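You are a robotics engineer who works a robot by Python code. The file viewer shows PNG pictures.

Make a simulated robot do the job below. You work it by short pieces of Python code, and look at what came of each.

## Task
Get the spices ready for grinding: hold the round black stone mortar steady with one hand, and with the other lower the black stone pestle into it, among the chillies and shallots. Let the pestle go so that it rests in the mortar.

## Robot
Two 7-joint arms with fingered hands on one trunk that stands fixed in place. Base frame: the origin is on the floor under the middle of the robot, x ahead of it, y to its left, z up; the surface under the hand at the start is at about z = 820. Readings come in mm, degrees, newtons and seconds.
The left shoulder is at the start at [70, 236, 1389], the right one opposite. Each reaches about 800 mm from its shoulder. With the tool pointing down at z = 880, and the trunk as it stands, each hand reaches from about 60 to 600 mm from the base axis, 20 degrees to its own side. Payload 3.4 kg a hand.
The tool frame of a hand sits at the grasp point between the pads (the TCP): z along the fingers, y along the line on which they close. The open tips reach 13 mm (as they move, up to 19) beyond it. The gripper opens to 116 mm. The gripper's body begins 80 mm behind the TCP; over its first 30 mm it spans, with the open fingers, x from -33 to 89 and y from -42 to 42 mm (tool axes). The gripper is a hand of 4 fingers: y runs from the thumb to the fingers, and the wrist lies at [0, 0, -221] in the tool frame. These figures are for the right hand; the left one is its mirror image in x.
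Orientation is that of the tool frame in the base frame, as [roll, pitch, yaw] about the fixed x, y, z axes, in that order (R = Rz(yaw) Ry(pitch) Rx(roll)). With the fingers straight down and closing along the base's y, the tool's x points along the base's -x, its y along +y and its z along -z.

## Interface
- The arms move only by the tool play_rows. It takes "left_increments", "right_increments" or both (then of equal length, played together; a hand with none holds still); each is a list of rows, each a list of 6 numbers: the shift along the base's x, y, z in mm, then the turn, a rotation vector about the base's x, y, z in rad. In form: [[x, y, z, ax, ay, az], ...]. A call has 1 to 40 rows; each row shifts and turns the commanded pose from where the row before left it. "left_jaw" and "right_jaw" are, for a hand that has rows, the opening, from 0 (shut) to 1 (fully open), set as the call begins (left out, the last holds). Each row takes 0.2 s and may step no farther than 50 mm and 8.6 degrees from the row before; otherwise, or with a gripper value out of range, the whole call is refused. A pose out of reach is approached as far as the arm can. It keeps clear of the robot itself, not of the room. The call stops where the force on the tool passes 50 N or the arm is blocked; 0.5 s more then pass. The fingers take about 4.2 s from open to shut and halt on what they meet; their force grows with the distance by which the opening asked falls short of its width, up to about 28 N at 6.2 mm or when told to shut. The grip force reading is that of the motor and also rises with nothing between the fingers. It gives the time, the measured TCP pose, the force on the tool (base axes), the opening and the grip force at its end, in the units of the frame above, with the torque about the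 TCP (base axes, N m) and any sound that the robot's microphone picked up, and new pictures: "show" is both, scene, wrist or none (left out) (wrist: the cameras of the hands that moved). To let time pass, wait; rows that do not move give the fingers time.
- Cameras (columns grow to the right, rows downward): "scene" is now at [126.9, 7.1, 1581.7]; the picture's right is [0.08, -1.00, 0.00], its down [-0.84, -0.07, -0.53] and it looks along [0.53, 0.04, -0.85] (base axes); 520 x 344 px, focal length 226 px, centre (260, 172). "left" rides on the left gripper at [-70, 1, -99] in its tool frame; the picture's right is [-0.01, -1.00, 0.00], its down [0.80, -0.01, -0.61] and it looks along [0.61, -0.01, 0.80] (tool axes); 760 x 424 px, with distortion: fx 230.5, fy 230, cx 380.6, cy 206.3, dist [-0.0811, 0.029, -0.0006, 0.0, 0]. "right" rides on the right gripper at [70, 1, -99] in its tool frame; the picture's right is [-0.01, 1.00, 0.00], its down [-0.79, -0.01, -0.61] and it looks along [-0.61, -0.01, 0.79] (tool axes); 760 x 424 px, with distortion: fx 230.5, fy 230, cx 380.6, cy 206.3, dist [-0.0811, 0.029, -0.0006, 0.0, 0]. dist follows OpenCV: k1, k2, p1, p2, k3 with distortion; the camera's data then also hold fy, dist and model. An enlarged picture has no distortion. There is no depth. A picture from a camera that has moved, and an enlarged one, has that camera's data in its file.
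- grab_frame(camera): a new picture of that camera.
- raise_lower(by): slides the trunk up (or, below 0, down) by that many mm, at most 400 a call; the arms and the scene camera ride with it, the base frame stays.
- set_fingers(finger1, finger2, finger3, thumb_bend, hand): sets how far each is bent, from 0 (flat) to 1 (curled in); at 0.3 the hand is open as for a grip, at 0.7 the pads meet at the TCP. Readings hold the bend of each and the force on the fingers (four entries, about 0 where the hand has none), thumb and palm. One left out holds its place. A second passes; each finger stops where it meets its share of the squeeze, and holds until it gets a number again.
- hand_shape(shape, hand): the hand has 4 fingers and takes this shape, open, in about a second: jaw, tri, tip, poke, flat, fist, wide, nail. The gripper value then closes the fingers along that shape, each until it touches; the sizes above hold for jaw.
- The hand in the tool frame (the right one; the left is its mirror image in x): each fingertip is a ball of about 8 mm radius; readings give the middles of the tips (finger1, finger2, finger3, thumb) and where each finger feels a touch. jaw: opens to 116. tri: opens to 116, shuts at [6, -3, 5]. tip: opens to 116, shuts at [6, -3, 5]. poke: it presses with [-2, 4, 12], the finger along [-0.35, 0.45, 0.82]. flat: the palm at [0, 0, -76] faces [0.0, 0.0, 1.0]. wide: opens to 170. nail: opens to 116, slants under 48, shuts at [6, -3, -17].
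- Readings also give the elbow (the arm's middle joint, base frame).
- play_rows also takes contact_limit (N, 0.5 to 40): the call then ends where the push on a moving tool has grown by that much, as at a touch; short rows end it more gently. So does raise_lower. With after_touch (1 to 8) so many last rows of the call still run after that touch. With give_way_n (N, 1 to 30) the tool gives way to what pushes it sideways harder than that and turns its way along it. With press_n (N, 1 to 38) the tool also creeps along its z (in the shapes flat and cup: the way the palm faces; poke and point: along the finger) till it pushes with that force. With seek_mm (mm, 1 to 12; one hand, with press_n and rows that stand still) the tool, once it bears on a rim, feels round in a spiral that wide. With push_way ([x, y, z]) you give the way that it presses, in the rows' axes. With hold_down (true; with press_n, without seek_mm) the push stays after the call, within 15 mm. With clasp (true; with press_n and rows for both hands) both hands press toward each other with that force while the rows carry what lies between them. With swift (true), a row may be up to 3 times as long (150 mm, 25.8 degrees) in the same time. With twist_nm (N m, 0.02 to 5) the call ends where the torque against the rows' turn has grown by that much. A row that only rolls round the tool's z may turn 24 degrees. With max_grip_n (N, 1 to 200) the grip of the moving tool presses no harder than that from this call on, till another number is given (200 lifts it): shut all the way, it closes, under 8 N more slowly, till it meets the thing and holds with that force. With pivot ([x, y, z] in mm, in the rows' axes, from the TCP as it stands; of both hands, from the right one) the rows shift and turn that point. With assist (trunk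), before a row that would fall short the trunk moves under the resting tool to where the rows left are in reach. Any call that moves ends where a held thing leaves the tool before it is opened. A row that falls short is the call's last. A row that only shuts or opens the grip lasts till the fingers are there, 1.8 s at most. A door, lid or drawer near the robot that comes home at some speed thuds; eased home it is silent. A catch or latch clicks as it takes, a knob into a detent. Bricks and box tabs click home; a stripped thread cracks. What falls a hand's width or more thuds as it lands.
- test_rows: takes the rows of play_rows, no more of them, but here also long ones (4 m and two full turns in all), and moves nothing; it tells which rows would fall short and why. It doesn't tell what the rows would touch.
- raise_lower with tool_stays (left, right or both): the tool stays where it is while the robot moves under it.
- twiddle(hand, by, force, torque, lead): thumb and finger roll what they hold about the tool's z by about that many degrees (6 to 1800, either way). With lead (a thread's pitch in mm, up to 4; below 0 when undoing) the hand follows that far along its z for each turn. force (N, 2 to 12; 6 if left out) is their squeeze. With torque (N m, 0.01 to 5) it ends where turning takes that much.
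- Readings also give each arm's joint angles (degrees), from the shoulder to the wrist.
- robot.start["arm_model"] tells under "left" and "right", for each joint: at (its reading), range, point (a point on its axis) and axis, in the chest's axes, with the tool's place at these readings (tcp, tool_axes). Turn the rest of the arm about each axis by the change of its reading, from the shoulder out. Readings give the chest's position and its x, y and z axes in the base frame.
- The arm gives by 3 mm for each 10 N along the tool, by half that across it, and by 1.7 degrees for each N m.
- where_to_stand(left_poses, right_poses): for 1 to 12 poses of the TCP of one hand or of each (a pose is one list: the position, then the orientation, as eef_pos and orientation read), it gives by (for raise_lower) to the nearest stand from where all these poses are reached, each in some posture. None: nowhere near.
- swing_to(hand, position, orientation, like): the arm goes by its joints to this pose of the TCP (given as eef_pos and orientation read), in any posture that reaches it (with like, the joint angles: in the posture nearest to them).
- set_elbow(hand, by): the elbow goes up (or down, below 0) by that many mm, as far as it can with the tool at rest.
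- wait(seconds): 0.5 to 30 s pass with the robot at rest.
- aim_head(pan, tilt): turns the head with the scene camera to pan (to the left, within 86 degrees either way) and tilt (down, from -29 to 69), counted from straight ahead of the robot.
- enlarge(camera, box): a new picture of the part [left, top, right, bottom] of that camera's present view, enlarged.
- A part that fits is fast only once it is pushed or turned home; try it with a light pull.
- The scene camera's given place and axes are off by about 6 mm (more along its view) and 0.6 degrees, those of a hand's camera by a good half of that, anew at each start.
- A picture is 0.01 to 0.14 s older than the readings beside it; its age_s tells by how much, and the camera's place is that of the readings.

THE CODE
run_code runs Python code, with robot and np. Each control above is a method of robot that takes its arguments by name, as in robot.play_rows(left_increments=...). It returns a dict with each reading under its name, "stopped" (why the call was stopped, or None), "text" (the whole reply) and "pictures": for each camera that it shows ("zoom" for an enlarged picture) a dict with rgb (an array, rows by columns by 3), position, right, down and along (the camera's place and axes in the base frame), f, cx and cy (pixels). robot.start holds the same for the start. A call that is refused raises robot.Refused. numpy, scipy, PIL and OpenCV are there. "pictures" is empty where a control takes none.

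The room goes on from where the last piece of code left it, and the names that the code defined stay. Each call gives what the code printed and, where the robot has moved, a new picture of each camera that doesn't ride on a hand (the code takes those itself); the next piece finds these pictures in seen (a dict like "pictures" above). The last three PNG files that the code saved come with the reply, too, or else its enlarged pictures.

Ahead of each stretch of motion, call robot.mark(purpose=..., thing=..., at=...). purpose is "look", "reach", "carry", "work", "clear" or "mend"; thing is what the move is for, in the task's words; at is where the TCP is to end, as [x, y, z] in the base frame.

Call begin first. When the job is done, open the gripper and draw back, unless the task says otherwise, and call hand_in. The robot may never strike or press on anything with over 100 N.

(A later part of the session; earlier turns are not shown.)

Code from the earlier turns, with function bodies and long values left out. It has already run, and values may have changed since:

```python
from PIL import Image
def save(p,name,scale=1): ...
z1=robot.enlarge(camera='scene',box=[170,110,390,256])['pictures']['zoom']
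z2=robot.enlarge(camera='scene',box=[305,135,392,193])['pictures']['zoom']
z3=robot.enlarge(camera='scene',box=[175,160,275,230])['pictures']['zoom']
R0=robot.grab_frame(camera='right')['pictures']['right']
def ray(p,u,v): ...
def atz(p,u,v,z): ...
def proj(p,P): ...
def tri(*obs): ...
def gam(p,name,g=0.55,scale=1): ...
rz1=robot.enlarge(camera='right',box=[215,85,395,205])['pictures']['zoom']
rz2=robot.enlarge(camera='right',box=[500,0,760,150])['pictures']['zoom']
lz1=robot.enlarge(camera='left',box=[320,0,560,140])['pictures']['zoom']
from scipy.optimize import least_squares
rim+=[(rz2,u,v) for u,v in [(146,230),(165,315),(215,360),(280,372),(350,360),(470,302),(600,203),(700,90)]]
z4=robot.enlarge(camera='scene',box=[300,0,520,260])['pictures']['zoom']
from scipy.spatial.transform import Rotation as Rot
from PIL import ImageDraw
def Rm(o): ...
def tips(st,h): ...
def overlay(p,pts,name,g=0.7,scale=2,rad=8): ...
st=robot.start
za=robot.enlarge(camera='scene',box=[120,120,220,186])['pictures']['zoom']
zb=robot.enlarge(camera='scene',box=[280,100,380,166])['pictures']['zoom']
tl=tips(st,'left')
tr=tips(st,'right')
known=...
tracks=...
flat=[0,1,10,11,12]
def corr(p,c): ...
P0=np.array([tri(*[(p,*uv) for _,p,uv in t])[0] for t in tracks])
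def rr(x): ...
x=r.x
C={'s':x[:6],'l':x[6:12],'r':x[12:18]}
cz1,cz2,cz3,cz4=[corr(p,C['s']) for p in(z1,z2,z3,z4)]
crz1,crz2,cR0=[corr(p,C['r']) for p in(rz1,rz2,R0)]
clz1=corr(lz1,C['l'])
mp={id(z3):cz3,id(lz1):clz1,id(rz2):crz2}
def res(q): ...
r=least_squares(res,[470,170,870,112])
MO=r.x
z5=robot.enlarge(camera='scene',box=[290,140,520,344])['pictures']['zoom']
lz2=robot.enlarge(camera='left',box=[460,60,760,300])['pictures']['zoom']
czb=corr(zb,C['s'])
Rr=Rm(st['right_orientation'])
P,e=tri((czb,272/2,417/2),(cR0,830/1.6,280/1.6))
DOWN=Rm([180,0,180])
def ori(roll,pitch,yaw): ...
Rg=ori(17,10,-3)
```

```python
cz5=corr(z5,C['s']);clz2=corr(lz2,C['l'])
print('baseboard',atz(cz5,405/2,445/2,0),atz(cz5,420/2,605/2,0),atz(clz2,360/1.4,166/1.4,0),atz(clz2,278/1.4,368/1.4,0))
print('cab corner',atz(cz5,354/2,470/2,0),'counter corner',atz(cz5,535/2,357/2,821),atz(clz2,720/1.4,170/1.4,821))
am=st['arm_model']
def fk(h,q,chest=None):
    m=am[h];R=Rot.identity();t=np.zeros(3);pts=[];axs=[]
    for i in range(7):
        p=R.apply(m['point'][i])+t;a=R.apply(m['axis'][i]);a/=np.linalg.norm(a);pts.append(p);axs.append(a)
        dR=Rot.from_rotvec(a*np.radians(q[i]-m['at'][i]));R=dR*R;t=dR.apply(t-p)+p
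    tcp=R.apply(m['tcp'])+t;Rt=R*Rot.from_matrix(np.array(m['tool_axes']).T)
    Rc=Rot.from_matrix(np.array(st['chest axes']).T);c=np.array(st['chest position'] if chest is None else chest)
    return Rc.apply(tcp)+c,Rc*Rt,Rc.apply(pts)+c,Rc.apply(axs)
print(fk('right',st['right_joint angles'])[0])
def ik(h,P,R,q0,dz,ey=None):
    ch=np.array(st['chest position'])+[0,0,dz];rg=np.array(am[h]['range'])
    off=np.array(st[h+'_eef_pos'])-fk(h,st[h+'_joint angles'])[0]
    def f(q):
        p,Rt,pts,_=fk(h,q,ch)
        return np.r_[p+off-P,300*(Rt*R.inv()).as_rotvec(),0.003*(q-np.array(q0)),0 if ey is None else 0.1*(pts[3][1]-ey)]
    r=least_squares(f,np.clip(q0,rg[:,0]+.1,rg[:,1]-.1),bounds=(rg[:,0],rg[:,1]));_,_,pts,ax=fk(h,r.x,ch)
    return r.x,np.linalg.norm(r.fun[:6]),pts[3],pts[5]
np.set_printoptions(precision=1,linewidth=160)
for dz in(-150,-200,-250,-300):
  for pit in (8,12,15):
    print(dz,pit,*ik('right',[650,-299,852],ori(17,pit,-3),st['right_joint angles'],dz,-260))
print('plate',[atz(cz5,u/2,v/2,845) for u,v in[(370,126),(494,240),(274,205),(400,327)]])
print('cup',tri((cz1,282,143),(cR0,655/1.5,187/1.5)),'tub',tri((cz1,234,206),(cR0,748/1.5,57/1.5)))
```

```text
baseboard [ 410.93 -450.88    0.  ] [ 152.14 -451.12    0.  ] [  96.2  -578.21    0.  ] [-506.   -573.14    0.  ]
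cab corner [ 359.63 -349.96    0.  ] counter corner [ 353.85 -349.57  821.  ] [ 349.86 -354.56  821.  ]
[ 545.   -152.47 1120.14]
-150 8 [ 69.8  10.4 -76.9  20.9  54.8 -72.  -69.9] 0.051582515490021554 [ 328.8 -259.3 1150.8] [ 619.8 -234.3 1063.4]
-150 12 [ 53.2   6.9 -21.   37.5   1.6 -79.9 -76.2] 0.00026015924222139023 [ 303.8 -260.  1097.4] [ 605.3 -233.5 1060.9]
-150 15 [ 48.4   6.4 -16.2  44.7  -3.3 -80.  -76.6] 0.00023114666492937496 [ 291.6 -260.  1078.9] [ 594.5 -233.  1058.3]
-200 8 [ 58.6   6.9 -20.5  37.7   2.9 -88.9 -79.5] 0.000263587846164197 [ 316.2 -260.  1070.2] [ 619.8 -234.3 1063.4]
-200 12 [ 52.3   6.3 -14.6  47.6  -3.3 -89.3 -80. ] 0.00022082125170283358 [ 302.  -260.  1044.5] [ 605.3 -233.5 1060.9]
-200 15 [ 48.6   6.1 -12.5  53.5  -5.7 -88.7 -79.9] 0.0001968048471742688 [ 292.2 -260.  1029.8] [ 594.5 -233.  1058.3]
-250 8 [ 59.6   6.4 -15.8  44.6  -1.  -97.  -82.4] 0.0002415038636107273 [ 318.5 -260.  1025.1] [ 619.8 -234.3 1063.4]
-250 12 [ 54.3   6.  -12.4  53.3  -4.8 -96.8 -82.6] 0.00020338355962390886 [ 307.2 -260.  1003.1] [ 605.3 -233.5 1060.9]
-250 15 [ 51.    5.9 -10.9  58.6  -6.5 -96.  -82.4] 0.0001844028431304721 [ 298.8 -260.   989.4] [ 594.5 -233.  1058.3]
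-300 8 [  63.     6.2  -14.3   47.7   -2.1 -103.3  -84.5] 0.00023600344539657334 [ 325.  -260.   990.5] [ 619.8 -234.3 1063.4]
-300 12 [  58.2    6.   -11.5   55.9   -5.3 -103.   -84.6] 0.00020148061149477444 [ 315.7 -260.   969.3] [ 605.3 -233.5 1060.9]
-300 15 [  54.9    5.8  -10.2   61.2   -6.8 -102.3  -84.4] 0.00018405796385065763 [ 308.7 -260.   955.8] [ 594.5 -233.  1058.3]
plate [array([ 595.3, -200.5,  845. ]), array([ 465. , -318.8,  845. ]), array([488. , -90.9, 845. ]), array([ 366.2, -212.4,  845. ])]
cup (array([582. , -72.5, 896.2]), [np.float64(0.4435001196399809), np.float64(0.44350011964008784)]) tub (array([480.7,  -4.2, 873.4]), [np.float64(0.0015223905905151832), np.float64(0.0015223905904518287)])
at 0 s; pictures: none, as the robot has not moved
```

```python
def chain(st,h,poses):
    P=np.array(st[h+'_eef_pos']);R=Rm(st[h+'_orientation']);rows=[]
    for p,r_ in poses:
        rows.append([float(v) for v in list(np.array(p)-P)+list((r_*R.inv()).as_rotvec())]);P=np.array(p);R=r_
    return rows
az=np.radians(105);er=np.array([np.cos(az),np.sin(az),0]);MC=np.array([483.5,161.6,0])
RL=ori(35,0,15);PL=MC+er*102+[0,0,877];print(PL,RL.apply([0,0,1]))
for dz in (150,170,190,210):
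  for pit in (8,10):
    Rg=ori(17,pit,-3);u=np.array([0,0,dz])
    t=robot.test_rows(right_increments=chain(st,'right',[(u+[630,-275,930],Rg),(u+[645,-299,852],Rg),(u+[620,-260,970],Rg),(u+[478,170,970],ori(0,8,40)),(u+[478,170,880],ori(0,8,40))]))
    print(dz,pit,t['text'].split('\nright fingertips')[0])
  print('  left',robot.test_rows(left_increments=chain(st,'left',[(u+PL-60*RL.apply([0,0,1]),RL),(u+PL,RL)]))['text'])
  print('  ',*ik('left',PL,RL,st['left_joint angles'],-dz))
  print('  ',*ik('right',[478,170,890],ori(0,8,40),st['right_joint angles'],-dz))
```

```text
[457.1 260.1 877. ] [ 0.1 -0.6 -0.8]
150 8 right hand would fall short: row 5 (row 5: the arm would meet the robot's body; short by 57.0 mm and 0.0 degrees; the last pose is in reach with the trunk moved by -100.0 mm; with assist the robot looks for a place from which the rows are in reach)
150 10 right hand would fall short: row 5 (row 5: the arm would meet the robot's body; short by 57.0 mm and 0.0 degrees; the last pose is in reach with the trunk moved by -100.0 mm; with assist the robot looks for a place from which the rows are in reach)
  left every row is in reach
left fingertips at the last pose, as now bent (base frame): [[461.0, 314.0, 986.0], [424.0, 304.0, 986.0], [452.0, 200.0, 1061.0], [489.0, 210.0, 1061.0]]
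   [ 40.6  71.1 -63.3  98.6 -75.1  52.  -64.4] 0.0002792509267912389 [ 152.7  485.4 1162.1] [ 420.4  381.5 1059.8]
   [ 59.9 -23.  -68.4  43.5  44.2 -83.1 -69.1] 0.001590951421008914 [ 283.5 -105.9 1127.4] [ 450.2  148.8 1111. ]
170 8 right hand would fall short: row 5 (row 5: the arm would meet the robot's body; short by 35.0 mm and 0.0 degrees; the last pose is in reach with the trunk moved by -50.0 mm; with assist the robot looks for a place from which the rows are in reach)
170 10 right hand would fall short: row 5 (row 5: the arm would meet the robot's body; short by 35.0 mm and 0.0 degrees; the last pose is in reach with the trunk moved by -50.0 mm; with assist the robot looks for a place from which the rows are in reach)
  left every row is in reach
left fingertips at the last pose, as now bent (base frame): [[461.0, 314.0, 1006.0], [424.0, 304.0, 1006.0], [452.0, 200.0, 1081.0], [489.0, 210.0, 1081.0]]
   [ 43.2  73.  -63.7 100.9 -74.3  53.4 -62.6] 0.00026957769850651637 [ 150.3  488.9 1151.7] [ 420.4  381.5 1059.8]
   [ 59.5 -23.  -64.1  46.4  40.8 -87.1 -69.4] 0.001012109148433765 [ 284.  -106.7 1107.4] [ 450.2  148.8 1111. ]
190 8 right hand would fall short: row 5 (row 5: the arm would meet the robot's body; short by 16.0 mm and 0.0 degrees; the last pose is in reach with the trunk moved by -50.0 mm; with assist the robot looks for a place from which the rows are in reach)
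190 10 right hand would fall short: row 5 (row 5: the arm would meet the robot's body; short by 16.0 mm and 0.0 degrees; the last pose is in reach with the trunk moved by -50.0 mm; with assist the robot looks for a place from which the rows are in reach)
  left every row is in reach
left fingertips at the last pose, as now bent (base frame): [[461.0, 314.0, 1026.0], [424.0, 304.0, 1026.0], [452.0, 200.0, 1101.0], [489.0, 210.0, 1101.0]]
   [ 45.7  74.7 -63.9 102.9 -73.5  54.9 -61. ] 0.0002600997802739315 [ 147.9  491.8 1140.4] [ 420.4  381.5 1059.8]
   [ 60.1 -23.  -61.6  48.7  39.7 -90.3 -69.2] 0.0007860155980637709 [ 286.  -107.2 1090.7] [ 450.2  148.8 1111. ]
210 8 every row is in reach
210 10 every row is in reach
  left every row is in reach
left fingertips at the last pose, as now bent (base frame): [[461.0, 314.0, 1046.0], [424.0, 304.0, 1046.0], [452.0, 200.0, 1121.0], [489.0, 210.0, 1121.0]]
   [ 48.2  76.1 -63.9 104.7 -72.7  56.7 -59.4] 0.00025063515713481224 [ 145.6  494.2 1128.2] [ 420.4  381.5 1059.8]
   [ 61.5 -23.  -60.1  50.4  40.  -93.1 -68.8] 0.0006841018432075254 [ 288.9 -107.6 1076.4] [ 450.2  148.8 1111. ]
at 0 s; pictures: scene
```

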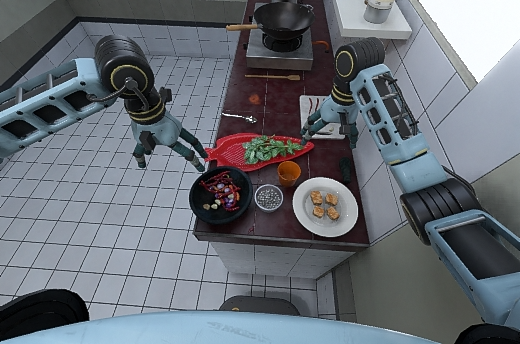

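```python
from scipy.interpolate import PchipInterpolator
def path(st,h,poses,n,ease=True):
    P=[np.array(st[h+'_eef_pos'],float)]+[np.array(p,float) for p,_ in poses];R0_=Rm(st[h+'_orientation'])
    V=[np.zeros(3)]+[(r_*R0_.inv()).as_rotvec() for _,r_ in poses]
    X=np.c_[P,V];d=np.r_[0,np.cumsum(np.linalg.norm(np.diff(X,axis=0)*[1,1,1,150,150,150],axis=1))];d/=d[-1]
    t=np.linspace(0,1,n+1);s_=(0.25*t+0.75*(3*t**2-2*t**3)) if ease else t
    Y=PchipInterpolator(d,X)(s_);rows=[]
    for a,b in zip(Y[:-1],Y[1:]):
        rows.append([float(v) for v in list(b[:3]-a[:3])+list((Rot.from_rotvec(b[3:])*Rot.from_rotvec(a[3:]).inv()).as_rotvec())])
    return rows
def show(r,hs=('left','right')):
    print('t',r['time'],'stopped',r['stopped'],'chest',r.get('chest position'),{k:v for k,v in r.items() if 'sound' in k or 'hear' in k})
    for h in hs: print(h,{k[len(h)+1:]:v for k,v in r.items() if k.startswith(h)})
robot.mark(purpose='reach',thing='black stone pestle',at=[645,-299,852])
cur=robot.play_rows(right_increments=path(st,'right',[([622,-225,1145],ori(15,9,-3))],8),right_jaw=0.47,
                    left_increments=path(st,'left',[(PL-75*RL.apply([0,0,1])+[0,0,220],RL)],8),left_jaw=0.47,show='wrist')
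show(cur)
R1=cur['pictures']['right'];L1=cur['pictures']['left'];gam(R1,'a.png',0.7,1.4);gam(L1,'b.png',0.7,1.4)
```

```text
t 2.9 stopped None chest [4.0, 1.4, 1390.2] {}
left {'eef_pos': [446.0, 300.9, 1158.7], 'orientation': [-144.6, 0.2, -165.1], 'ft_force': [0.0, -0.2, 0.8], 'torque': [0.01, -0.01, 0.0], 'gripper_width': 54.2, 'finger_force': 0.1, 'shape': 'jaw', 'bend': [0.51, 0.51, 0.51, 0.51], 'finger forces': [0.1, 0.1, 0.0, 0.0, 0.0, 0.1], 'fingertips': [[-19.8, 34.7, 4.8], [18.6, 35.5, 5.6], [19.0, -34.7, 5.0], [-19.7, -34.8, 5.2]], 'joint angles': [51.2, 85.1, -57.9, 107.2, -64.4, 64.9, -62.0], 'elbow': [115.7, 504.0, 1371.0], "joints allow a turn about the tool's z of": [110.0, -230.0]}
right {'eef_pos': [620.5, -223.6, 1145.8], 'orientation': [-165.1, 9.0, 176.9], 'ft_force': [0.2, -0.2, 1.1], 'torque': [-0.02, -0.01, -0.02], 'gripper_width': 54.4, 'finger_force': 0.0, 'shape': 'jaw', 'bend': [0.52, 0.52, 0.52, 0.5], 'finger forces': [0.0, 0.1, 0.0, 0.1, 0.0, 0.0], 'fingertips': [[19.8, 34.9, 4.7], [-18.6, 35.0, 3.5], [-18.0, -35.3, 4.1], [19.0, -35.1, 4.0]], 'joint angles': [62.5, 15.6, -42.6, 62.9, 28.2, -107.0, -62.6], 'elbow': [315.7, -290.0, 1283.8], "joints allow a turn about the tool's z of": [260.0, -120.0]}
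at 3 s; pictures: scene, a.png, b.png
```

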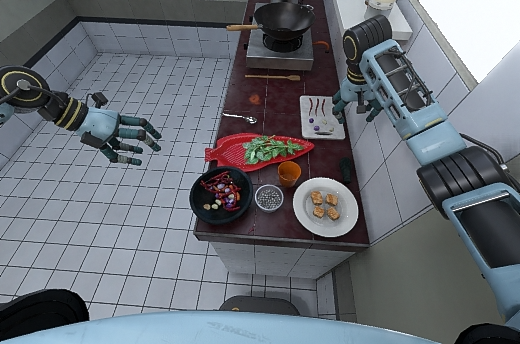

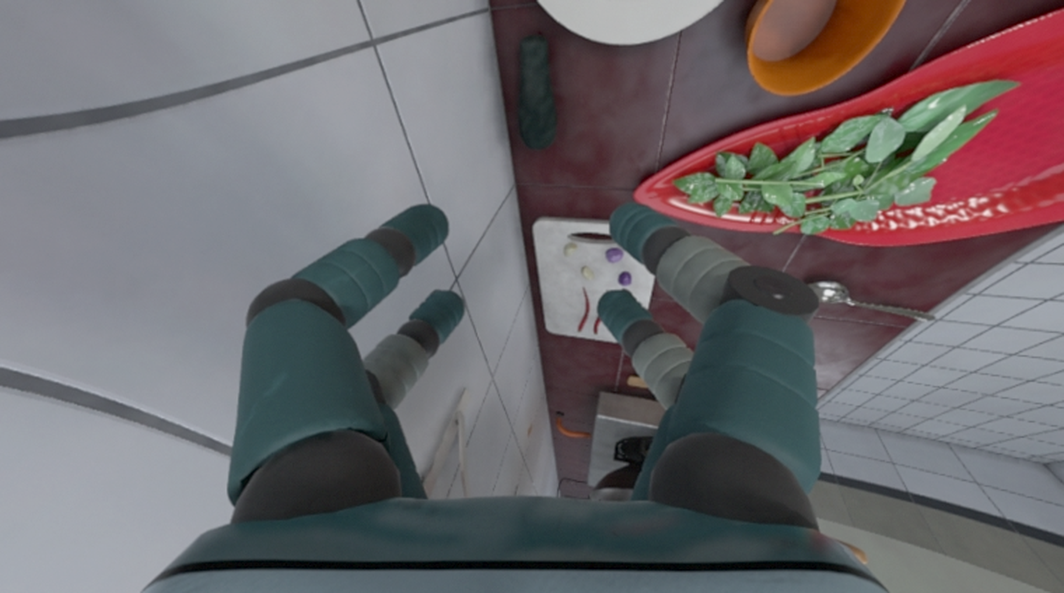

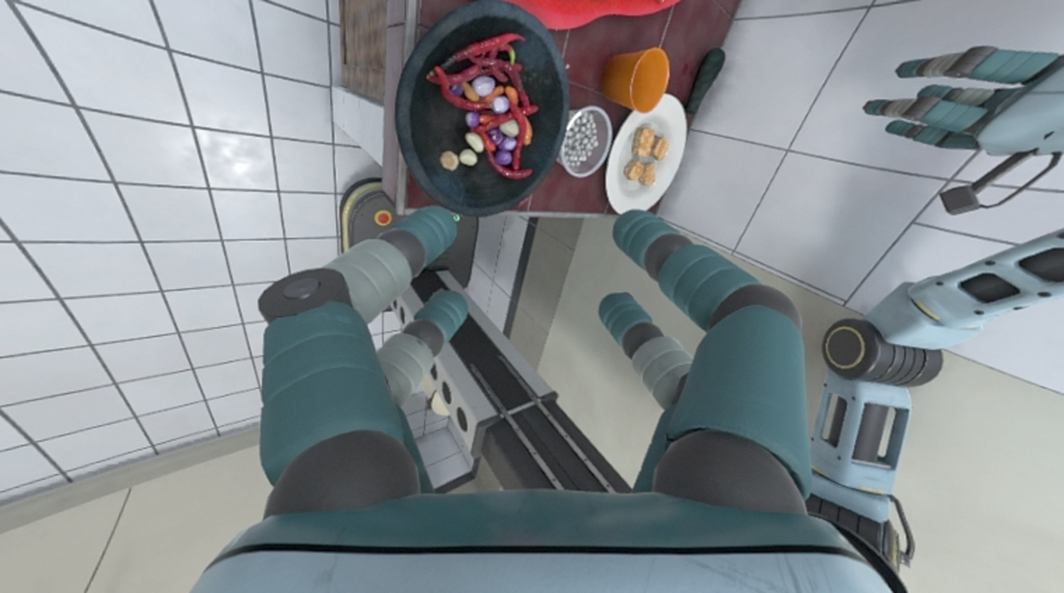

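```python
lz3=robot.enlarge(camera='left',box=[260,0,540,160])['pictures']['zoom']
rz3=robot.enlarge(camera='right',box=[290,0,500,140])['pictures']['zoom']
st1=cur
cur=robot.set_elbow(hand='right',by=-35);show(cur,['right'])
if cur['right_elbow'][1]>-270:
    cur=robot.raise_lower(by=-215);show(cur)
    R2=robot.grab_frame(camera='right')['pictures']['right'];L2=robot.grab_frame(camera='left')['pictures']['left'];gam(R2,'a.png',0.7,1.4);gam(L2,'b.png',0.6,1.4)
gam(lz3,'c.png',0.55,1.4)
```

```text
t 4.1 stopped None chest [3.1, 1.6, 1390.2] {}
right {'eef_pos': [621.0, -223.7, 1146.2], 'orientation': [-165.2, 9.0, 176.9], 'ft_force': [0.7, -0.9, 0.4], 'torque': [0.0, 0.0, 0.03], 'gripper_width': 54.6, 'finger_force': 0.2, 'shape': 'jaw', 'bend': [0.51, 0.51, 0.51, 0.5], 'finger forces': [0.1, 0.0, 0.1, 0.0, 0.0, 0.0], 'fingertips': [[19.8, 34.9, 4.7], [-18.6, 35.0, 3.5], [-18.0, -35.3, 4.1], [19.0, -35.1, 4.0]], 'joint angles': [54.9, 2.0, -17.2, 62.6, -1.4, -110.3, -77.1], 'elbow': [312.3, -236.2, 1255.1]}
t 7.2 stopped None chest [3.6, 2.6, 1174.6] {}
left {'eef_pos': [445.4, 300.2, 945.9], 'orientation': [-144.6, 0.2, -165.1], 'ft_force': [-0.3, -0.3, 0.1], 'torque': [0.0, 0.01, -0.01], 'gripper_width': 54.2, 'finger_force': 0.1, 'shape': 'jaw', 'bend': [0.51, 0.51, 0.51, 0.51], 'finger forces': [0.1, 0.0, 0.1, 0.0, 0.0, 0.0], 'fingertips': [[-19.8, 34.7, 4.8], [18.6, 35.5, 5.6], [19.0, -34.7, 5.0], [-19.7, -34.8, 5.2]], 'joint angles': [52.5, 85.3, -58.8, 107.5, -64.1, 65.1, -61.8], 'elbow': [114.0, 507.3, 1159.1]}
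right {'eef_pos': [622.6, -222.7, 930.8], 'orientation': [-165.1, 9.0, 176.9], 'ft_force': [0.0, 0.3, 0.0], 'torque': [0.01, 0.04, -0.02], 'gripper_width': 54.6, 'finger_force': 0.0, 'shape': 'jaw', 'bend': [0.51, 0.51, 0.51, 0.5], 'finger forces': [0.0, 0.0, 0.1, 0.1, 0.1, 0.0], 'fingertips': [[19.8, 34.9, 4.7], [-18.6, 35.0, 3.5], [-18.0, -35.3, 4.1], [19.0, -35.1, 4.0]], 'joint angles': [54.9, 1.4, -16.4, 62.6, -2.5, -110.4, -77.6], 'elbow': [311.2, -234.7, 1038.8]}
at 7 s; pictures: scene, a.png, b.png, c.png
```

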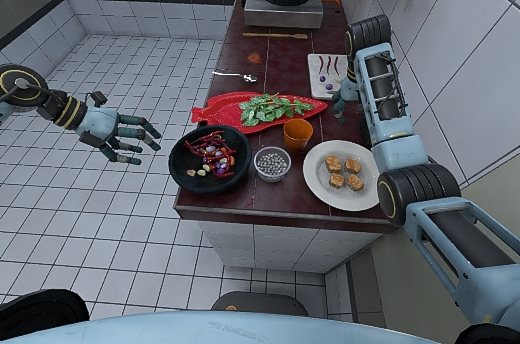

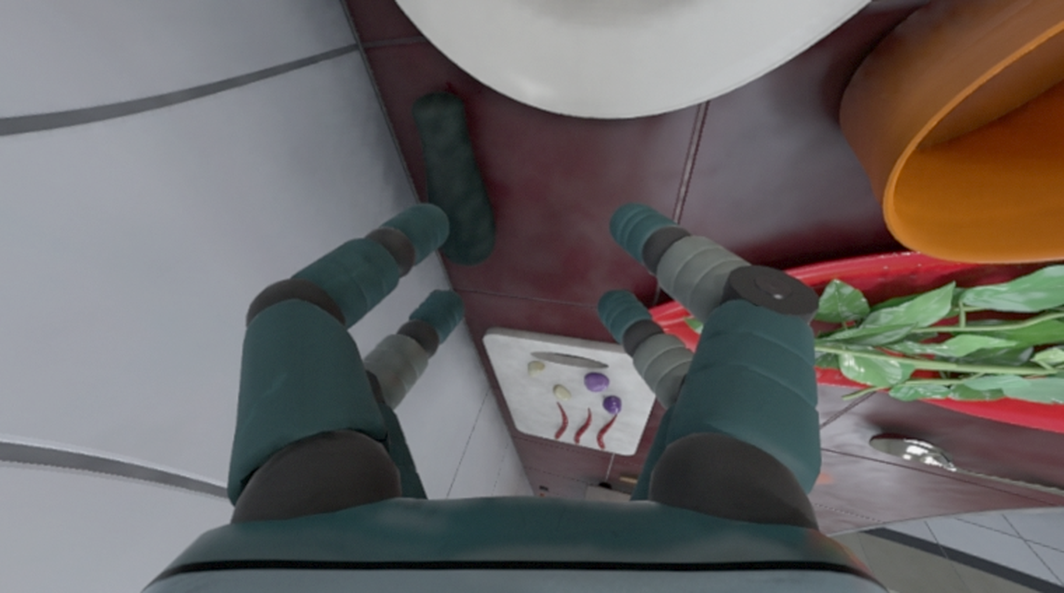

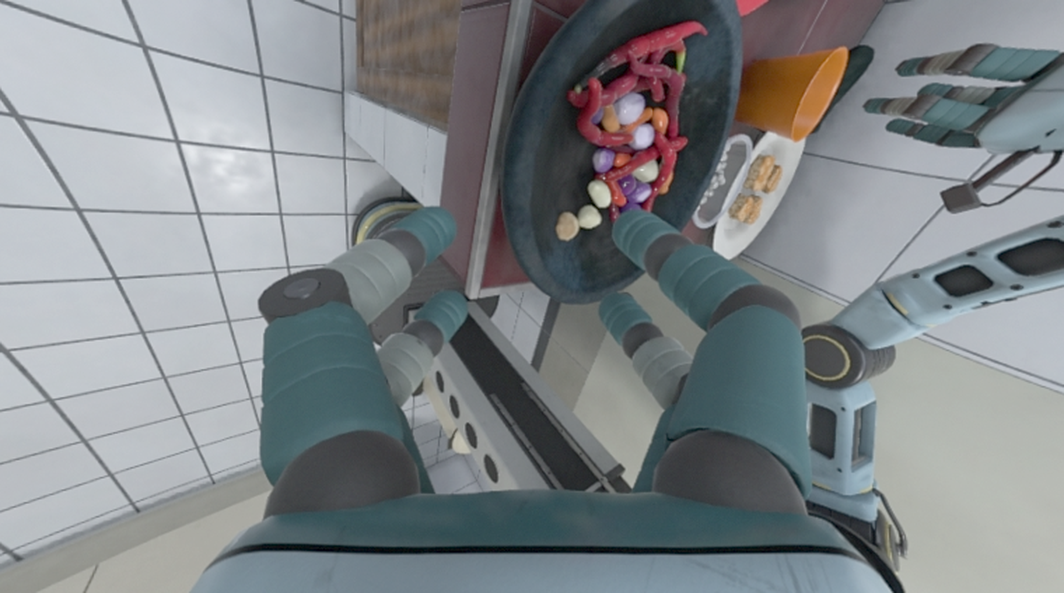

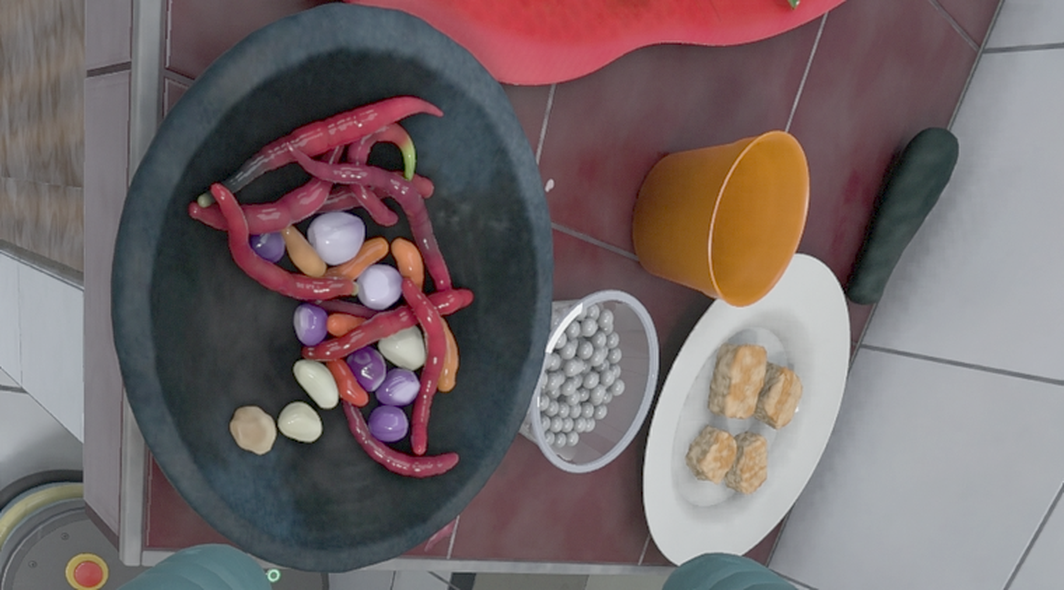

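```python
rz4=robot.enlarge(camera='right',box=[210,20,470,220])['pictures']['zoom']
lz4=robot.enlarge(camera='left',box=[300,0,580,230])['pictures']['zoom']
gam(rz4,'a.png',0.55,1.5);gam(lz4,'b.png',0.55,1.5);gam(rz3,'c.png',0.55,1.5)
```

```text
at 7 s; pictures: a.png, b.png, c.png
```

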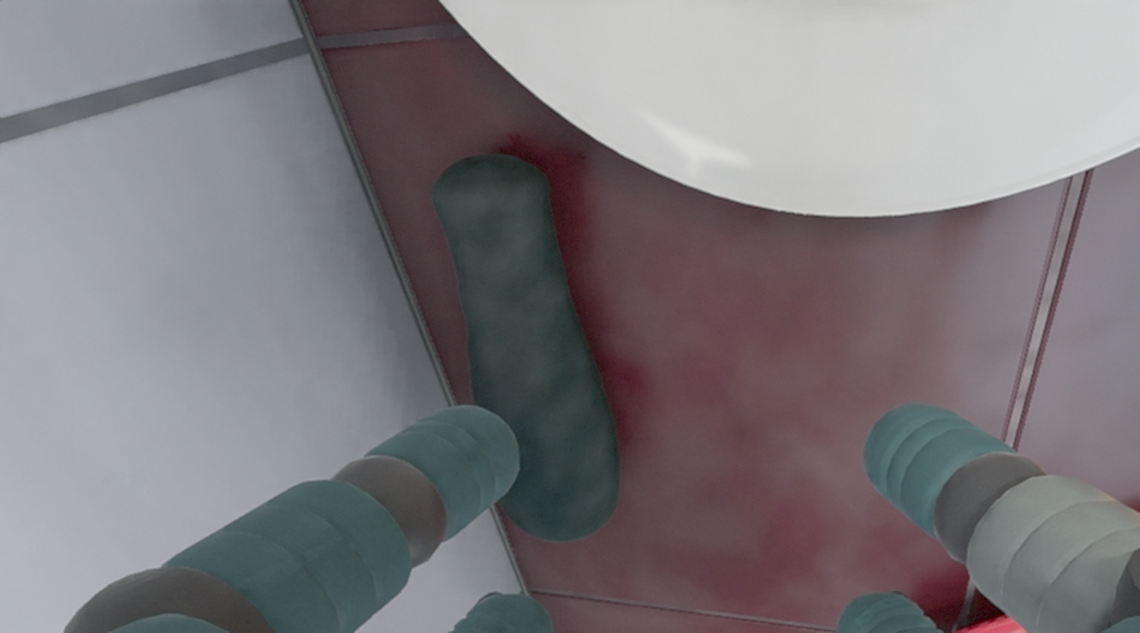

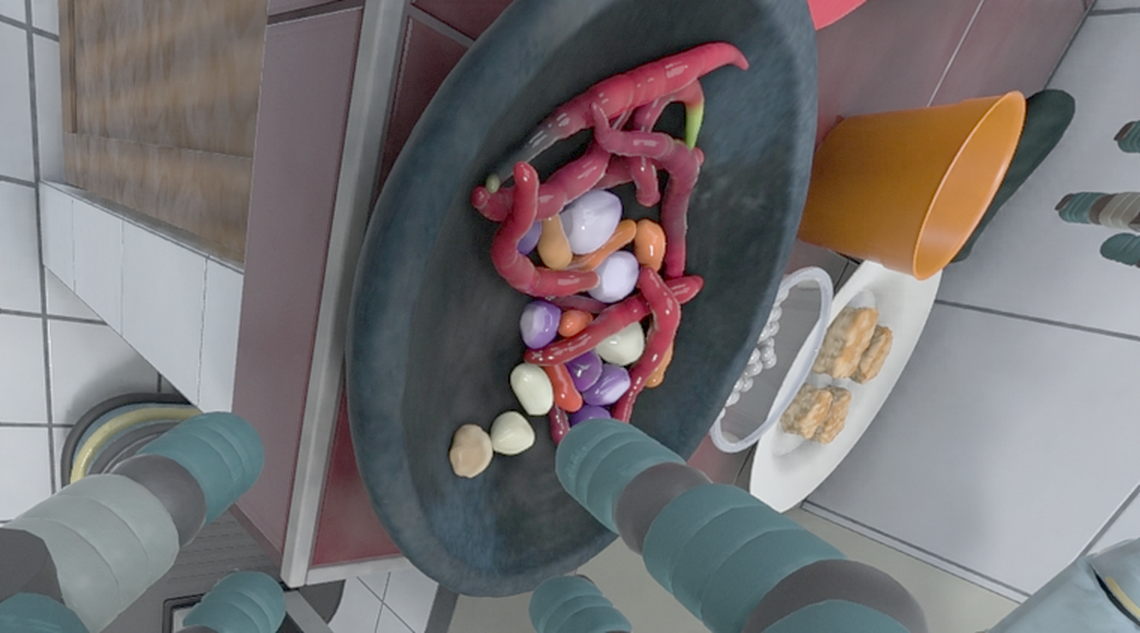

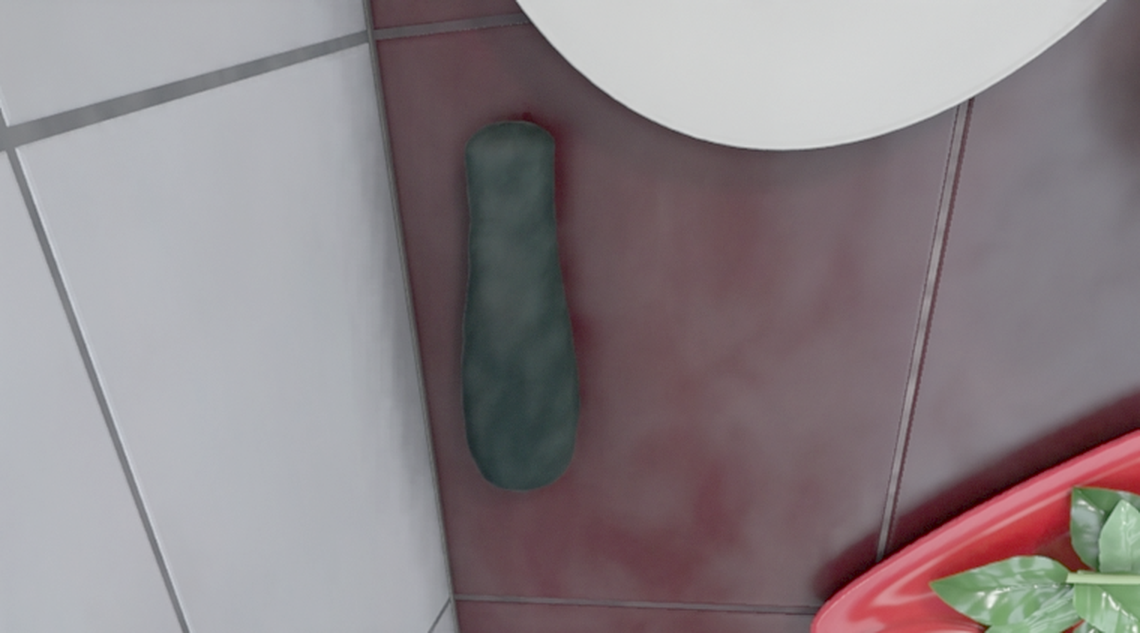

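```python
k=1.5
print('wall',tri((rz4,315/k,43/k),(rz3,372/k,35/k),(rz1,222,54)),tri((rz4,527/k,591/k),(rz3,453/k,597/k),(rz1,332,400)))
print('wall z821',atz(rz4,309/k,43/k,821),atz(rz4,524/k,591/k,821))
# pestle: silhouette rays tangent to a body of revolution
sil=[(rz4,u/k,v/k) for u,v in[(433,195),(550,187),(452,255),(563,260),(466,330),(580,320),(471,390),(603,385),(619,460)]]
sil+=[(rz3,u/k,v/k) for u,v in[(466,155),(555,150),(469,220),(556,220),(466,290),(567,290),(462,350),(576,350),(463,410),(579,410)]]
sil+=[(rz1,u,v) for u,v in[(297,130),(363,128),(310,200),(378,200),(314,270),(404,280)]]
sil+=[(cz2,u,v) for u,v in[(207,170),(276,170),(226,270),(276,270)]]
xs=[585,605,625,645,670,685]
def pr(q):
    A=np.array([590,q[0],q[1]]);B=np.array([670,q[2],q[3]]);a=(B-A)/np.linalg.norm(B-A);out=[]
    for p,u,v in sil:
        o,d=ray(p,u,v);n=np.cross(a,d);n/=np.linalg.norm(n);t=np.linalg.lstsq(np.c_[a,-d],o-A,rcond=None)[0][0]
        out.append(abs((o-A)@n)-np.interp((A+t*a)[0],xs,q[4:]))
    return np.r_[out,0.05*np.diff(q[4:])]
r=least_squares(pr,[-299,836,-303,843,15,15,17,20,22,21]);print(r.x,r.fun)
print('ends',atz(rz4,492/k,154/k,837),atz(rz4,560/k,541/k,843),atz(rz3,512/k,121/k,837),atz(rz3,520/k,491/k,843))
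# mortar rim as torus
outer=[(lz4,u/k,v/k) for u,v in[(346,360),(357,260),(385,180),(440,85),(510,3),(355,445),(385,525),(440,583),(490,597),(818,80),(800,220),(760,340)]]
outer+=[(lz3,u/1.4,v/1.4) for u,v in[(112,300),(127,190),(185,95),(270,24),(345,3),(440,32),(520,130),(553,280),(520,430),(440,530),(330,571),(220,535),(135,410)]]
outer+=[(p,u,v) for p,u,v in rim if p is lz1]+[(cz3,u,v) for p,u,v in rim if p is z3]+[(p,u,v) for p,u,v in rim if p is rz2]
th=np.linspace(0,2*np.pi,721)
def tor(q,full=False):
    Cc=np.c_[q[0]+q[3]*np.cos(th),q[1]+q[3]*np.sin(th),np.full_like(th,q[2])];out=[];an=[]
    for p,u,v in outer:
        o,d=ray(p,u,v);D=np.linalg.norm(np.cross(Cc-o,d),axis=1);sg=np.sign(np.linalg.norm(atz(p,u,v,q[2])[:2]-q[:2])-q[3]);out.append(sg*D.min()-7);an.append(np.degrees(th[D.argmin()]))
    return np.c_[an,out] if full else out
r=least_squares(tor,[483,162,876,107]);print(r.x);print(tor(r.x,True).T)
print('brown',tri((lz4,471/k,450/k),(lz3,253/1.4,429/1.4),(lz1,233,237)))
print('garlic2',tri((lz4,532/k,388/k),(lz3,316/1.4,383/1.4),(lz1,299,184)))
print('shallot',tri((lz4,540/k,323/k),(lz3,311/1.4,324/1.4),(lz1,291,125)))
print('chilli top',tri((lz4,647/k,275/k),(lz3,408/1.4,288/1.4),(lz1,392,57)))
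print('chilli mid tip',tri((lz4,530/k,358/k),(lz3,307/1.4,353/1.4),(lz1,289,155)))
print('chilli stem',tri((lz4,594/k,280/k),(lz3,355/1.4,287/1.4),(lz1,332,76)))
print('inner rim',[np.linalg.norm(atz(lz4,u/k,v/k,r.x[2]+6)[:2]-r.x[:2]) for u,v in[(402,360),(408,440),(420,260),(435,520)]])
```

```text
wall (array([ 556.4, -345.7,  827.8]), [np.float64(1.2296184020355814), np.float64(0.7786965088329681), np.float64(1.4977362172619528)]) (array([ 756. , -347.8,  825.1]), [np.float64(0.7338817858269995), np.float64(0.8634612220021863), np.float64(0.4670331428018952)])
wall z821 [ 555.8 -352.3  821. ] [ 760.3 -353.2  821. ]
[-298.3  842.3 -298.3  853.4   14.6   14.4   16.7   21.3   21.5   21.5] [-0.2 -0.3 -0.8  0.1 -0.8  0.4 -0.8  0.3  0.2 -0.9  1.  -0.2  0.7  0.3  1.3 -0.7  0.1  0.1  0.7  1.6 -1.6  1.3 -2.3  1.2 -1.5  0.2 -0.3  0.7  0.1 -0.   0.1
  0.2  0.  -0. ]
ends [ 579.  -298.4  837. ] [ 704.1 -310.4  843. ] [ 580.9 -297.4  837. ] [ 698.4 -304.   843. ]
[482.7 161.7 877.2 106.6]
[[ 99.5  86.5  76.   63.5  50.  113.  130.5 152.  168.  329.5 302.5 276.   93.5  74.5  54.5  32.5  16.  355.  328.  294.  254.  215.5 178.  146.5 113.5  88.
   68.  108.  131.5 154.  176.5 289.5 269.  105.5 280.    2.5  79.   48.5  26.5 334.5 309.  130.  152.5 178.  294.5 319.5 341.  360.   17.   44.   71.   93. ]
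 [  1.8   2.3   1.1  -1.2  -2.9   1.    0.6   2.    2.6   2.8   0.9   0.3   0.6  -0.2  -3.   -1.7   0.9   2.5   1.   -1.9  -4.2  -4.1   0.1   2.6   0.4  -3.2
   -4.8  -1.5  -0.2   2.2   1.5   0.   -2.3  -1.4  -4.    1.3  -3.4  -3.1  -1.2   2.6  -1.   -0.8   1.2   1.1  -1.2   1.6   3.9   4.3   3.2   0.4   0.9   1.4]]
brown (array([433.1, 207.5, 865.9]), [np.float64(0.8586742072325274), np.float64(1.6155889358117457), np.float64(0.8947331893015954)])
garlic2 (array([456.7, 173.1, 857. ]), [np.float64(0.9198267682924893), np.float64(1.7771229453896658), np.float64(0.9923823546696271)])
shallot (array([481.7, 179.4, 856.4]), [np.float64(0.8025931467504093), np.float64(1.5199468130328264), np.float64(0.8328331267330026)])
chilli top (array([507.2, 135. , 865.2]), [np.float64(0.7959779010275678), np.float64(1.7075674872333029), np.float64(1.1163831918069396)])
chilli mid tip (array([468.9, 179.5, 856.8]), [np.float64(1.1348519209734171), np.float64(1.8471707059448088), np.float64(1.0772493798810747)])
chilli stem (array([500.9, 161.7, 861.2]), [np.float64(0.8252453229865958), np.float64(1.502668699065389), np.float64(0.7959395836085629)])
inner rim [np.float64(101.74837649034185), np.float64(99.72474924278468), np.float64(102.23891863040407), np.float64(99.19952893245906)]
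at 7 s; pictures: none, as the robot has not moved
```

```python
def corr2(p,c):
    q=dict(p);M=np.c_[p['right'],p['down'],p['along']];R=Rot.from_rotvec(M@np.radians(c[3:]))
    q['position']=p['position']+M@c[:3]
    for k_ in('right','down','along'):q[k_]=R.apply(p[k_])
    return q
T=[list(t) for t in tracks]
T[0]+=[('r',rz4,(313/k,43/k)),('r',rz3,(372/k,35/k)),('l',lz3,(859/1.4,346/1.4)),('l',lz4,(932/k,299/k))]
T[1]+=[('r',rz4,(527/k,591/k)),('r',rz3,(453/k,597/k)),('l',lz3,(980/1.4,52/1.4))]
T[2]+=[('l',lz4,(471/k,450/k)),('l',lz3,(253/1.4,429/1.4))]
T[3]+=[('l',lz4,(512/k,433/k)),('l',lz3,(300/1.4,422/1.4))]
T[4]+=[('l',lz4,(532/k,388/k)),('l',lz3,(316/1.4,383/1.4))]
T[5]+=[('l',lz4,(591/k,221/k)),('l',lz3,(336/1.4,238/1.4))]
T[6]+=[('l',lz4,(522/k,168/k)),('l',lz3,(218/1.4,189/1.4))]
T[7]+=[('l',lz4,(698/k,284/k)),('l',lz3,(469/1.4,297/1.4))]
T[9]+=[('l',lz4,(746/k,66/k)),('l',lz3,(441/1.4,114/1.4))]
T[11]+=[('l',lz3,(549/1.4,185/1.4))]
tr2=tips(cur,'right')
K=known+[('r',rz4,(468/k,455/k),tr2[3]),('r',rz4,(915/k,453/k),tr2[0])]
P0=np.array([tri(*[(p,*uv) for _,p,uv in t])[0] for t in T])
def rr(x):
    C={'s':x[:6],'l':x[6:12],'r':x[12:18]};P=x[19:].reshape(-1,3);out=[]
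    for k_,sg in(('s',1),('l',.55),('r',.55)): out+=list(C[k_][:3]/(np.array([5,5,8])*sg))+list(C[k_][3:]/(.5*sg))
    for k_,p,uv,X in K:
        o,d=ray(corr2(p,C[k_]),*uv);out+=list(np.cross(X-o,d)/1.5)
    for t,X in zip(T,P):
        for k_,p,uv in t:
            o,d=ray(corr2(p,C[k_]),*uv);out+=list(np.cross(X-o,d)/1.)
    out+=list((P[flat,2]-x[18])/1.)+[(x[18]-820)/5]
    return np.array(out)
r=least_squares(rr,np.r_[np.zeros(18),820,P0.ravel()]);x=r.x
C2={'s':x[:6],'l':x[6:12],'r':x[12:18]};print(C2,x[18],r.cost);print(x[19:].reshape(-1,3))
sil0=sil;sil=[(corr2(z2,C2['s']) if p is cz2 else corr2(p,C2['r']),u,v) for p,u,v in sil0]
sil+=[(corr2(lz3,C2['l']),u/1.4,v/1.4) for u,v in[(897,162),(942,195),(858,258),(889,280)]]
r=least_squares(pr,[-299,836,-303,843,15,15,17,20,22,21]);print(r.x,r.fun)
c4=corr2(rz4,C2['r']);print('wall',atz(c4,305/k,43/k,x[18]+1),atz(c4,521/k,591/k,x[18]+1),'ends',atz(c4,492/k,154/k,r.x[1]),atz(c4,560/k,541/k,r.x[3]+6))
```

```text
{'s': array([ 0.9, -1.3,  0.5,  0.4,  0.6,  0.3]), 'l': array([-0.1, -1.4,  5.7,  0.2,  0.2, -0.2]), 'r': array([ 1.5,  0.2,  4.3,  0.3,  0.1, -0.2])} 823.1373300723254 31.49931003612528
[[ 557.9 -345.4  825. ]
 [ 756.2 -345.6  822.8]
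 [ 433.3  206.8  864.9]
 [ 438.8  181.3  860.4]
 [ 456.8  172.9  856.5]
 [ 518.2  173.4  859.5]
 [ 519.5  239.1  886.6]
 [ 510.1  100.4  866.6]
 [ 433.9   94.2  875.9]
 [ 572.7  141.6  876.4]
 [ 557.6   39.1  822.7]
 [ 574.9   28.4  822.3]
 [ 397.    41.4  822.9]]
[-299.6  834.8 -300.6  841.4   15.    14.3   16.6   20.7   22.     6.1] [ 0.5 -0.8  0.4 -0.6  0.2 -0.6  0.3 -1.1 -0.1 -1.   1.  -0.2  0.9  0.1  1.4 -0.4  1.1 -0.   0.8  0.4 -0.5  0.2 -1.2  0.7 -0.6  0.4  0.5  0.2  0.6 -0.6 -1.3
  0.6 -1.2 -0.   0.1  0.2  0.1 -0.8]
wall [ 557.6 -348.3  824.1] [ 754.5 -348.2  824.1] ends [ 581.2 -297.7  834.8] [ 698.5 -304.2  847.4]
at 7 s; pictures: none, as the robot has not moved
```

```python
RG=ori(18,8,-1);zg=RG.apply([0,0,1]);PG=np.array([646,-299.8,845])-4.3*zg
MC=np.array([482.7,161.5,0]);zl=RL.apply([0,0,1]);PL=MC+er*102.7+[0,0,871]
print(PG,PL)
rr_=path(cur,'right',[(PG-55*zg+[0,4,0],RG),(PG-27*zg,RG)],8);lr_=path(cur,'left',[(PL-27*zl,RL)],8)
robot.mark(purpose='reach',thing='black stone pestle',at=[float(v) for v in PG])
cur=robot.play_rows(right_increments=rr_,left_increments=lr_,show='wrist');show(cur)
print(PG-27*zg,PL-27*zl)
R3=cur['pictures']['right'];L3=cur['pictures']['left']
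overlay(corr2(R3,C2['r']),PG+RG.apply(cur['right_fingertips']),'a.png',0.6,1.6)
overlay(corr2(L3,C2['l']),PL+RL.apply(cur['left_fingertips']),'b.png',0.6,1.6)
```

```text
[ 645.5 -298.5  849. ] [456.1 260.7 871. ]
t 10.3 stopped None chest [3.5, 2.3, 1174.6] {}
left {'eef_pos': [451.9, 276.1, 890.6], 'orientation': [-145.2, -0.4, -165.0], 'ft_force': [0.5, 0.5, 0.1], 'torque': [-0.01, 0.01, 0.02], 'gripper_width': 54.2, 'finger_force': 0.0, 'shape': 'jaw', 'bend': [0.51, 0.51, 0.51, 0.51], 'finger forces': [0.1, 0.0, 0.0, 0.0, 0.0, 0.1], 'fingertips': [[-19.8, 34.7, 4.8], [18.6, 35.5, 5.6], [19.0, -34.7, 5.0], [-19.7, -34.8, 5.2]], 'joint angles': [48.6, 79.1, -61.9, 105.3, -70.0, 59.5, -60.7], 'elbow': [137.2, 498.4, 1132.7], "joints allow a turn about the tool's z of": [110.0, -230.0]}
right {'eef_pos': [638.9, -291.5, 875.3], 'orientation': [-161.7, 8.0, 179.0], 'ft_force': [-0.6, 0.0, 0.7], 'torque': [0.02, 0.01, -0.02], 'gripper_width': 54.6, 'finger_force': 0.1, 'shape': 'jaw', 'bend': [0.51, 0.51, 0.51, 0.5], 'finger forces': [0.1, 0.1, 0.0, 0.0, 0.0, 0.0], 'fingertips': [[19.8, 34.9, 4.7], [-18.6, 35.0, 3.5], [-18.0, -35.3, 4.1], [19.0, -35.1, 4.0]], 'joint angles': [55.0, 6.6, -16.6, 50.8, -1.8, -98.2, -82.8], 'elbow': [306.4, -262.1, 1038.9], "joints allow a turn about the tool's z of": [270.0, -100.0]}
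[ 642.  -290.1  874.5] [452.1 275.7 893.1]
at 10 s; pictures: scene, a.png, b.png
```

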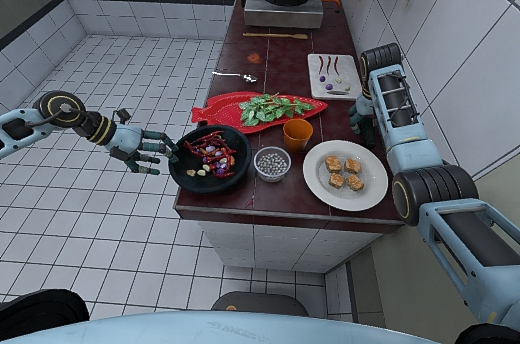

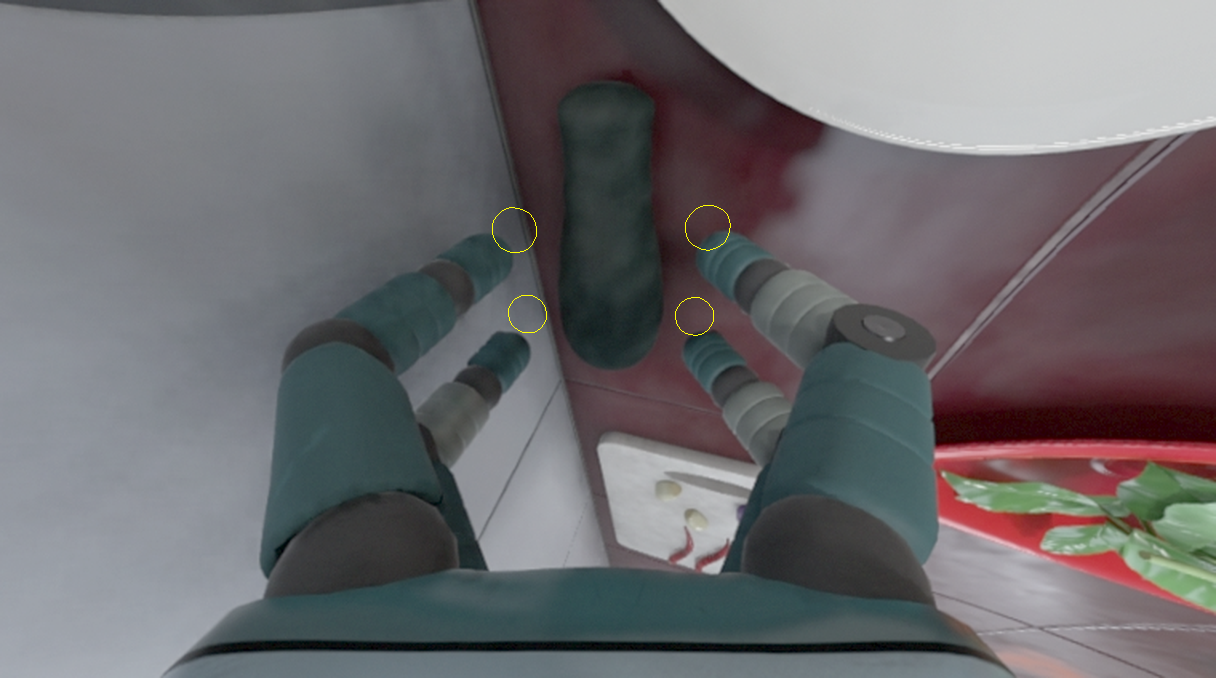

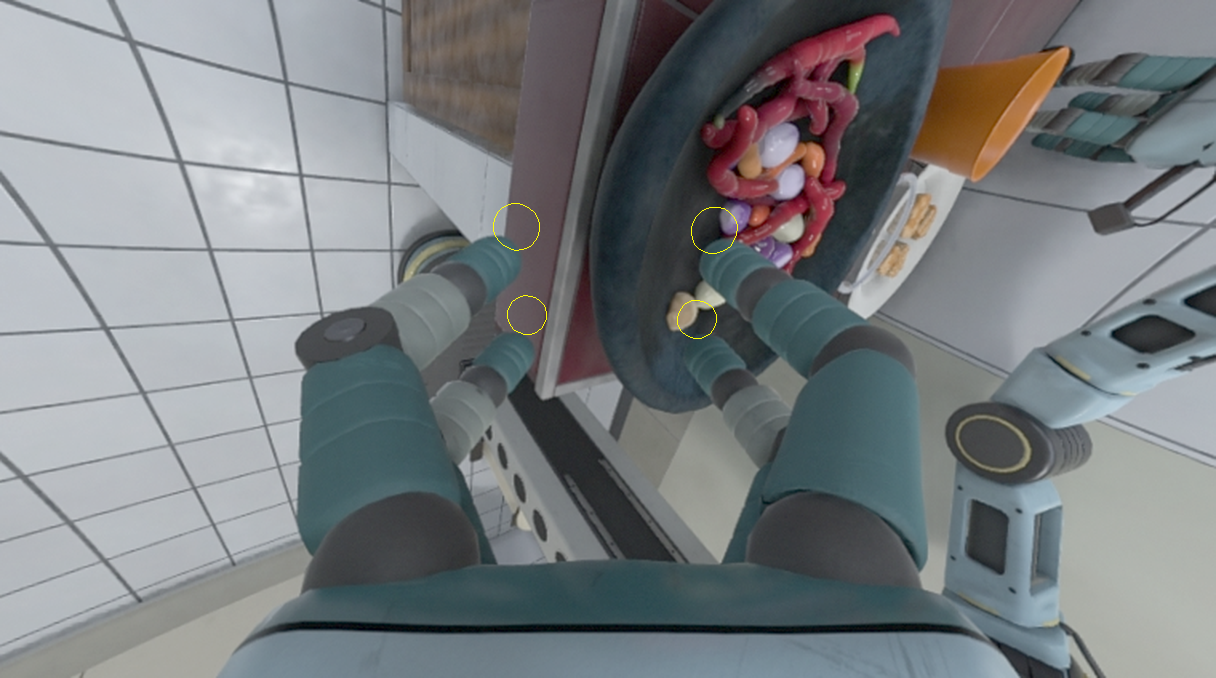

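```python
PG2=PG+[1,0.5,0]
robot.mark(purpose='reach',thing='black stone pestle',at=[float(v) for v in PG2])
cur=robot.play_rows(right_increments=path(cur,'right',[(PG2,RG)],7,False),left_increments=path(cur,'left',[(PL,RL)],7,False),contact_limit=5,show='wrist');show(cur)
R3=cur['pictures']['right'];L3=cur['pictures']['left'];gam(R3,'a.png',0.6,1.4);gam(L3,'b.png',0.6,1.4)
zz=robot.enlarge(camera='scene',box=[115,105,265,205])['pictures']['zoom'];gam(zz,'c.png',0.55,2);zz0=zz
print(tips(cur,'right'))
```

```text
t 12.3 stopped None chest [3.6, 2.3, 1174.6] {}
left {'eef_pos': [455.8, 260.5, 872.8], 'orientation': [-145.2, -0.1, -165.0], 'ft_force': [-0.2, -0.1, -0.2], 'torque': [0.0, 0.02, 0.01], 'gripper_width': 54.2, 'finger_force': 0.0, 'shape': 'jaw', 'bend': [0.51, 0.51, 0.51, 0.51], 'finger forces': [0.0, 0.0, 0.0, 0.0, 0.0, 0.1], 'fingertips': [[-19.8, 34.7, 4.8], [18.6, 35.5, 5.6], [19.0, -34.7, 5.0], [-19.7, -34.8, 5.2]], 'joint angles': [47.4, 76.1, -63.0, 104.8, -73.0, 56.9, -59.2], 'elbow': [146.8, 493.7, 1121.4], "joints allow a turn about the tool's z of": [110.0, -230.0]}
right {'eef_pos': [647.4, -298.4, 847.9], 'orientation': [-162.1, 7.8, 179.0], 'ft_force': [0.0, 0.3, -0.1], 'torque': [0.0, -0.01, 0.04], 'gripper_width': 54.6, 'finger_force': 0.0, 'shape': 'jaw', 'bend': [0.51, 0.51, 0.51, 0.5], 'finger forces': [0.0, 0.0, 0.0, 0.0, 0.0, 0.1], 'fingertips': [[19.8, 34.9, 4.7], [-18.6, 35.0, 3.5], [-18.0, -35.3, 4.1], [19.0, -35.1, 4.0]], 'joint angles': [56.7, 6.0, -16.5, 42.2, -1.5, -91.5, -82.7], 'elbow': [315.4, -257.4, 1045.6], "joints allow a turn about the tool's z of": [270.0, -100.0]}
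[[ 630.4 -266.3  830.2]
 [ 668.3 -266.5  836.5]
 [ 663.7 -333.5  857.2]
 [ 627.  -332.7  852.2]]
at 12 s; pictures: scene, a.png, b.png, c.png
```

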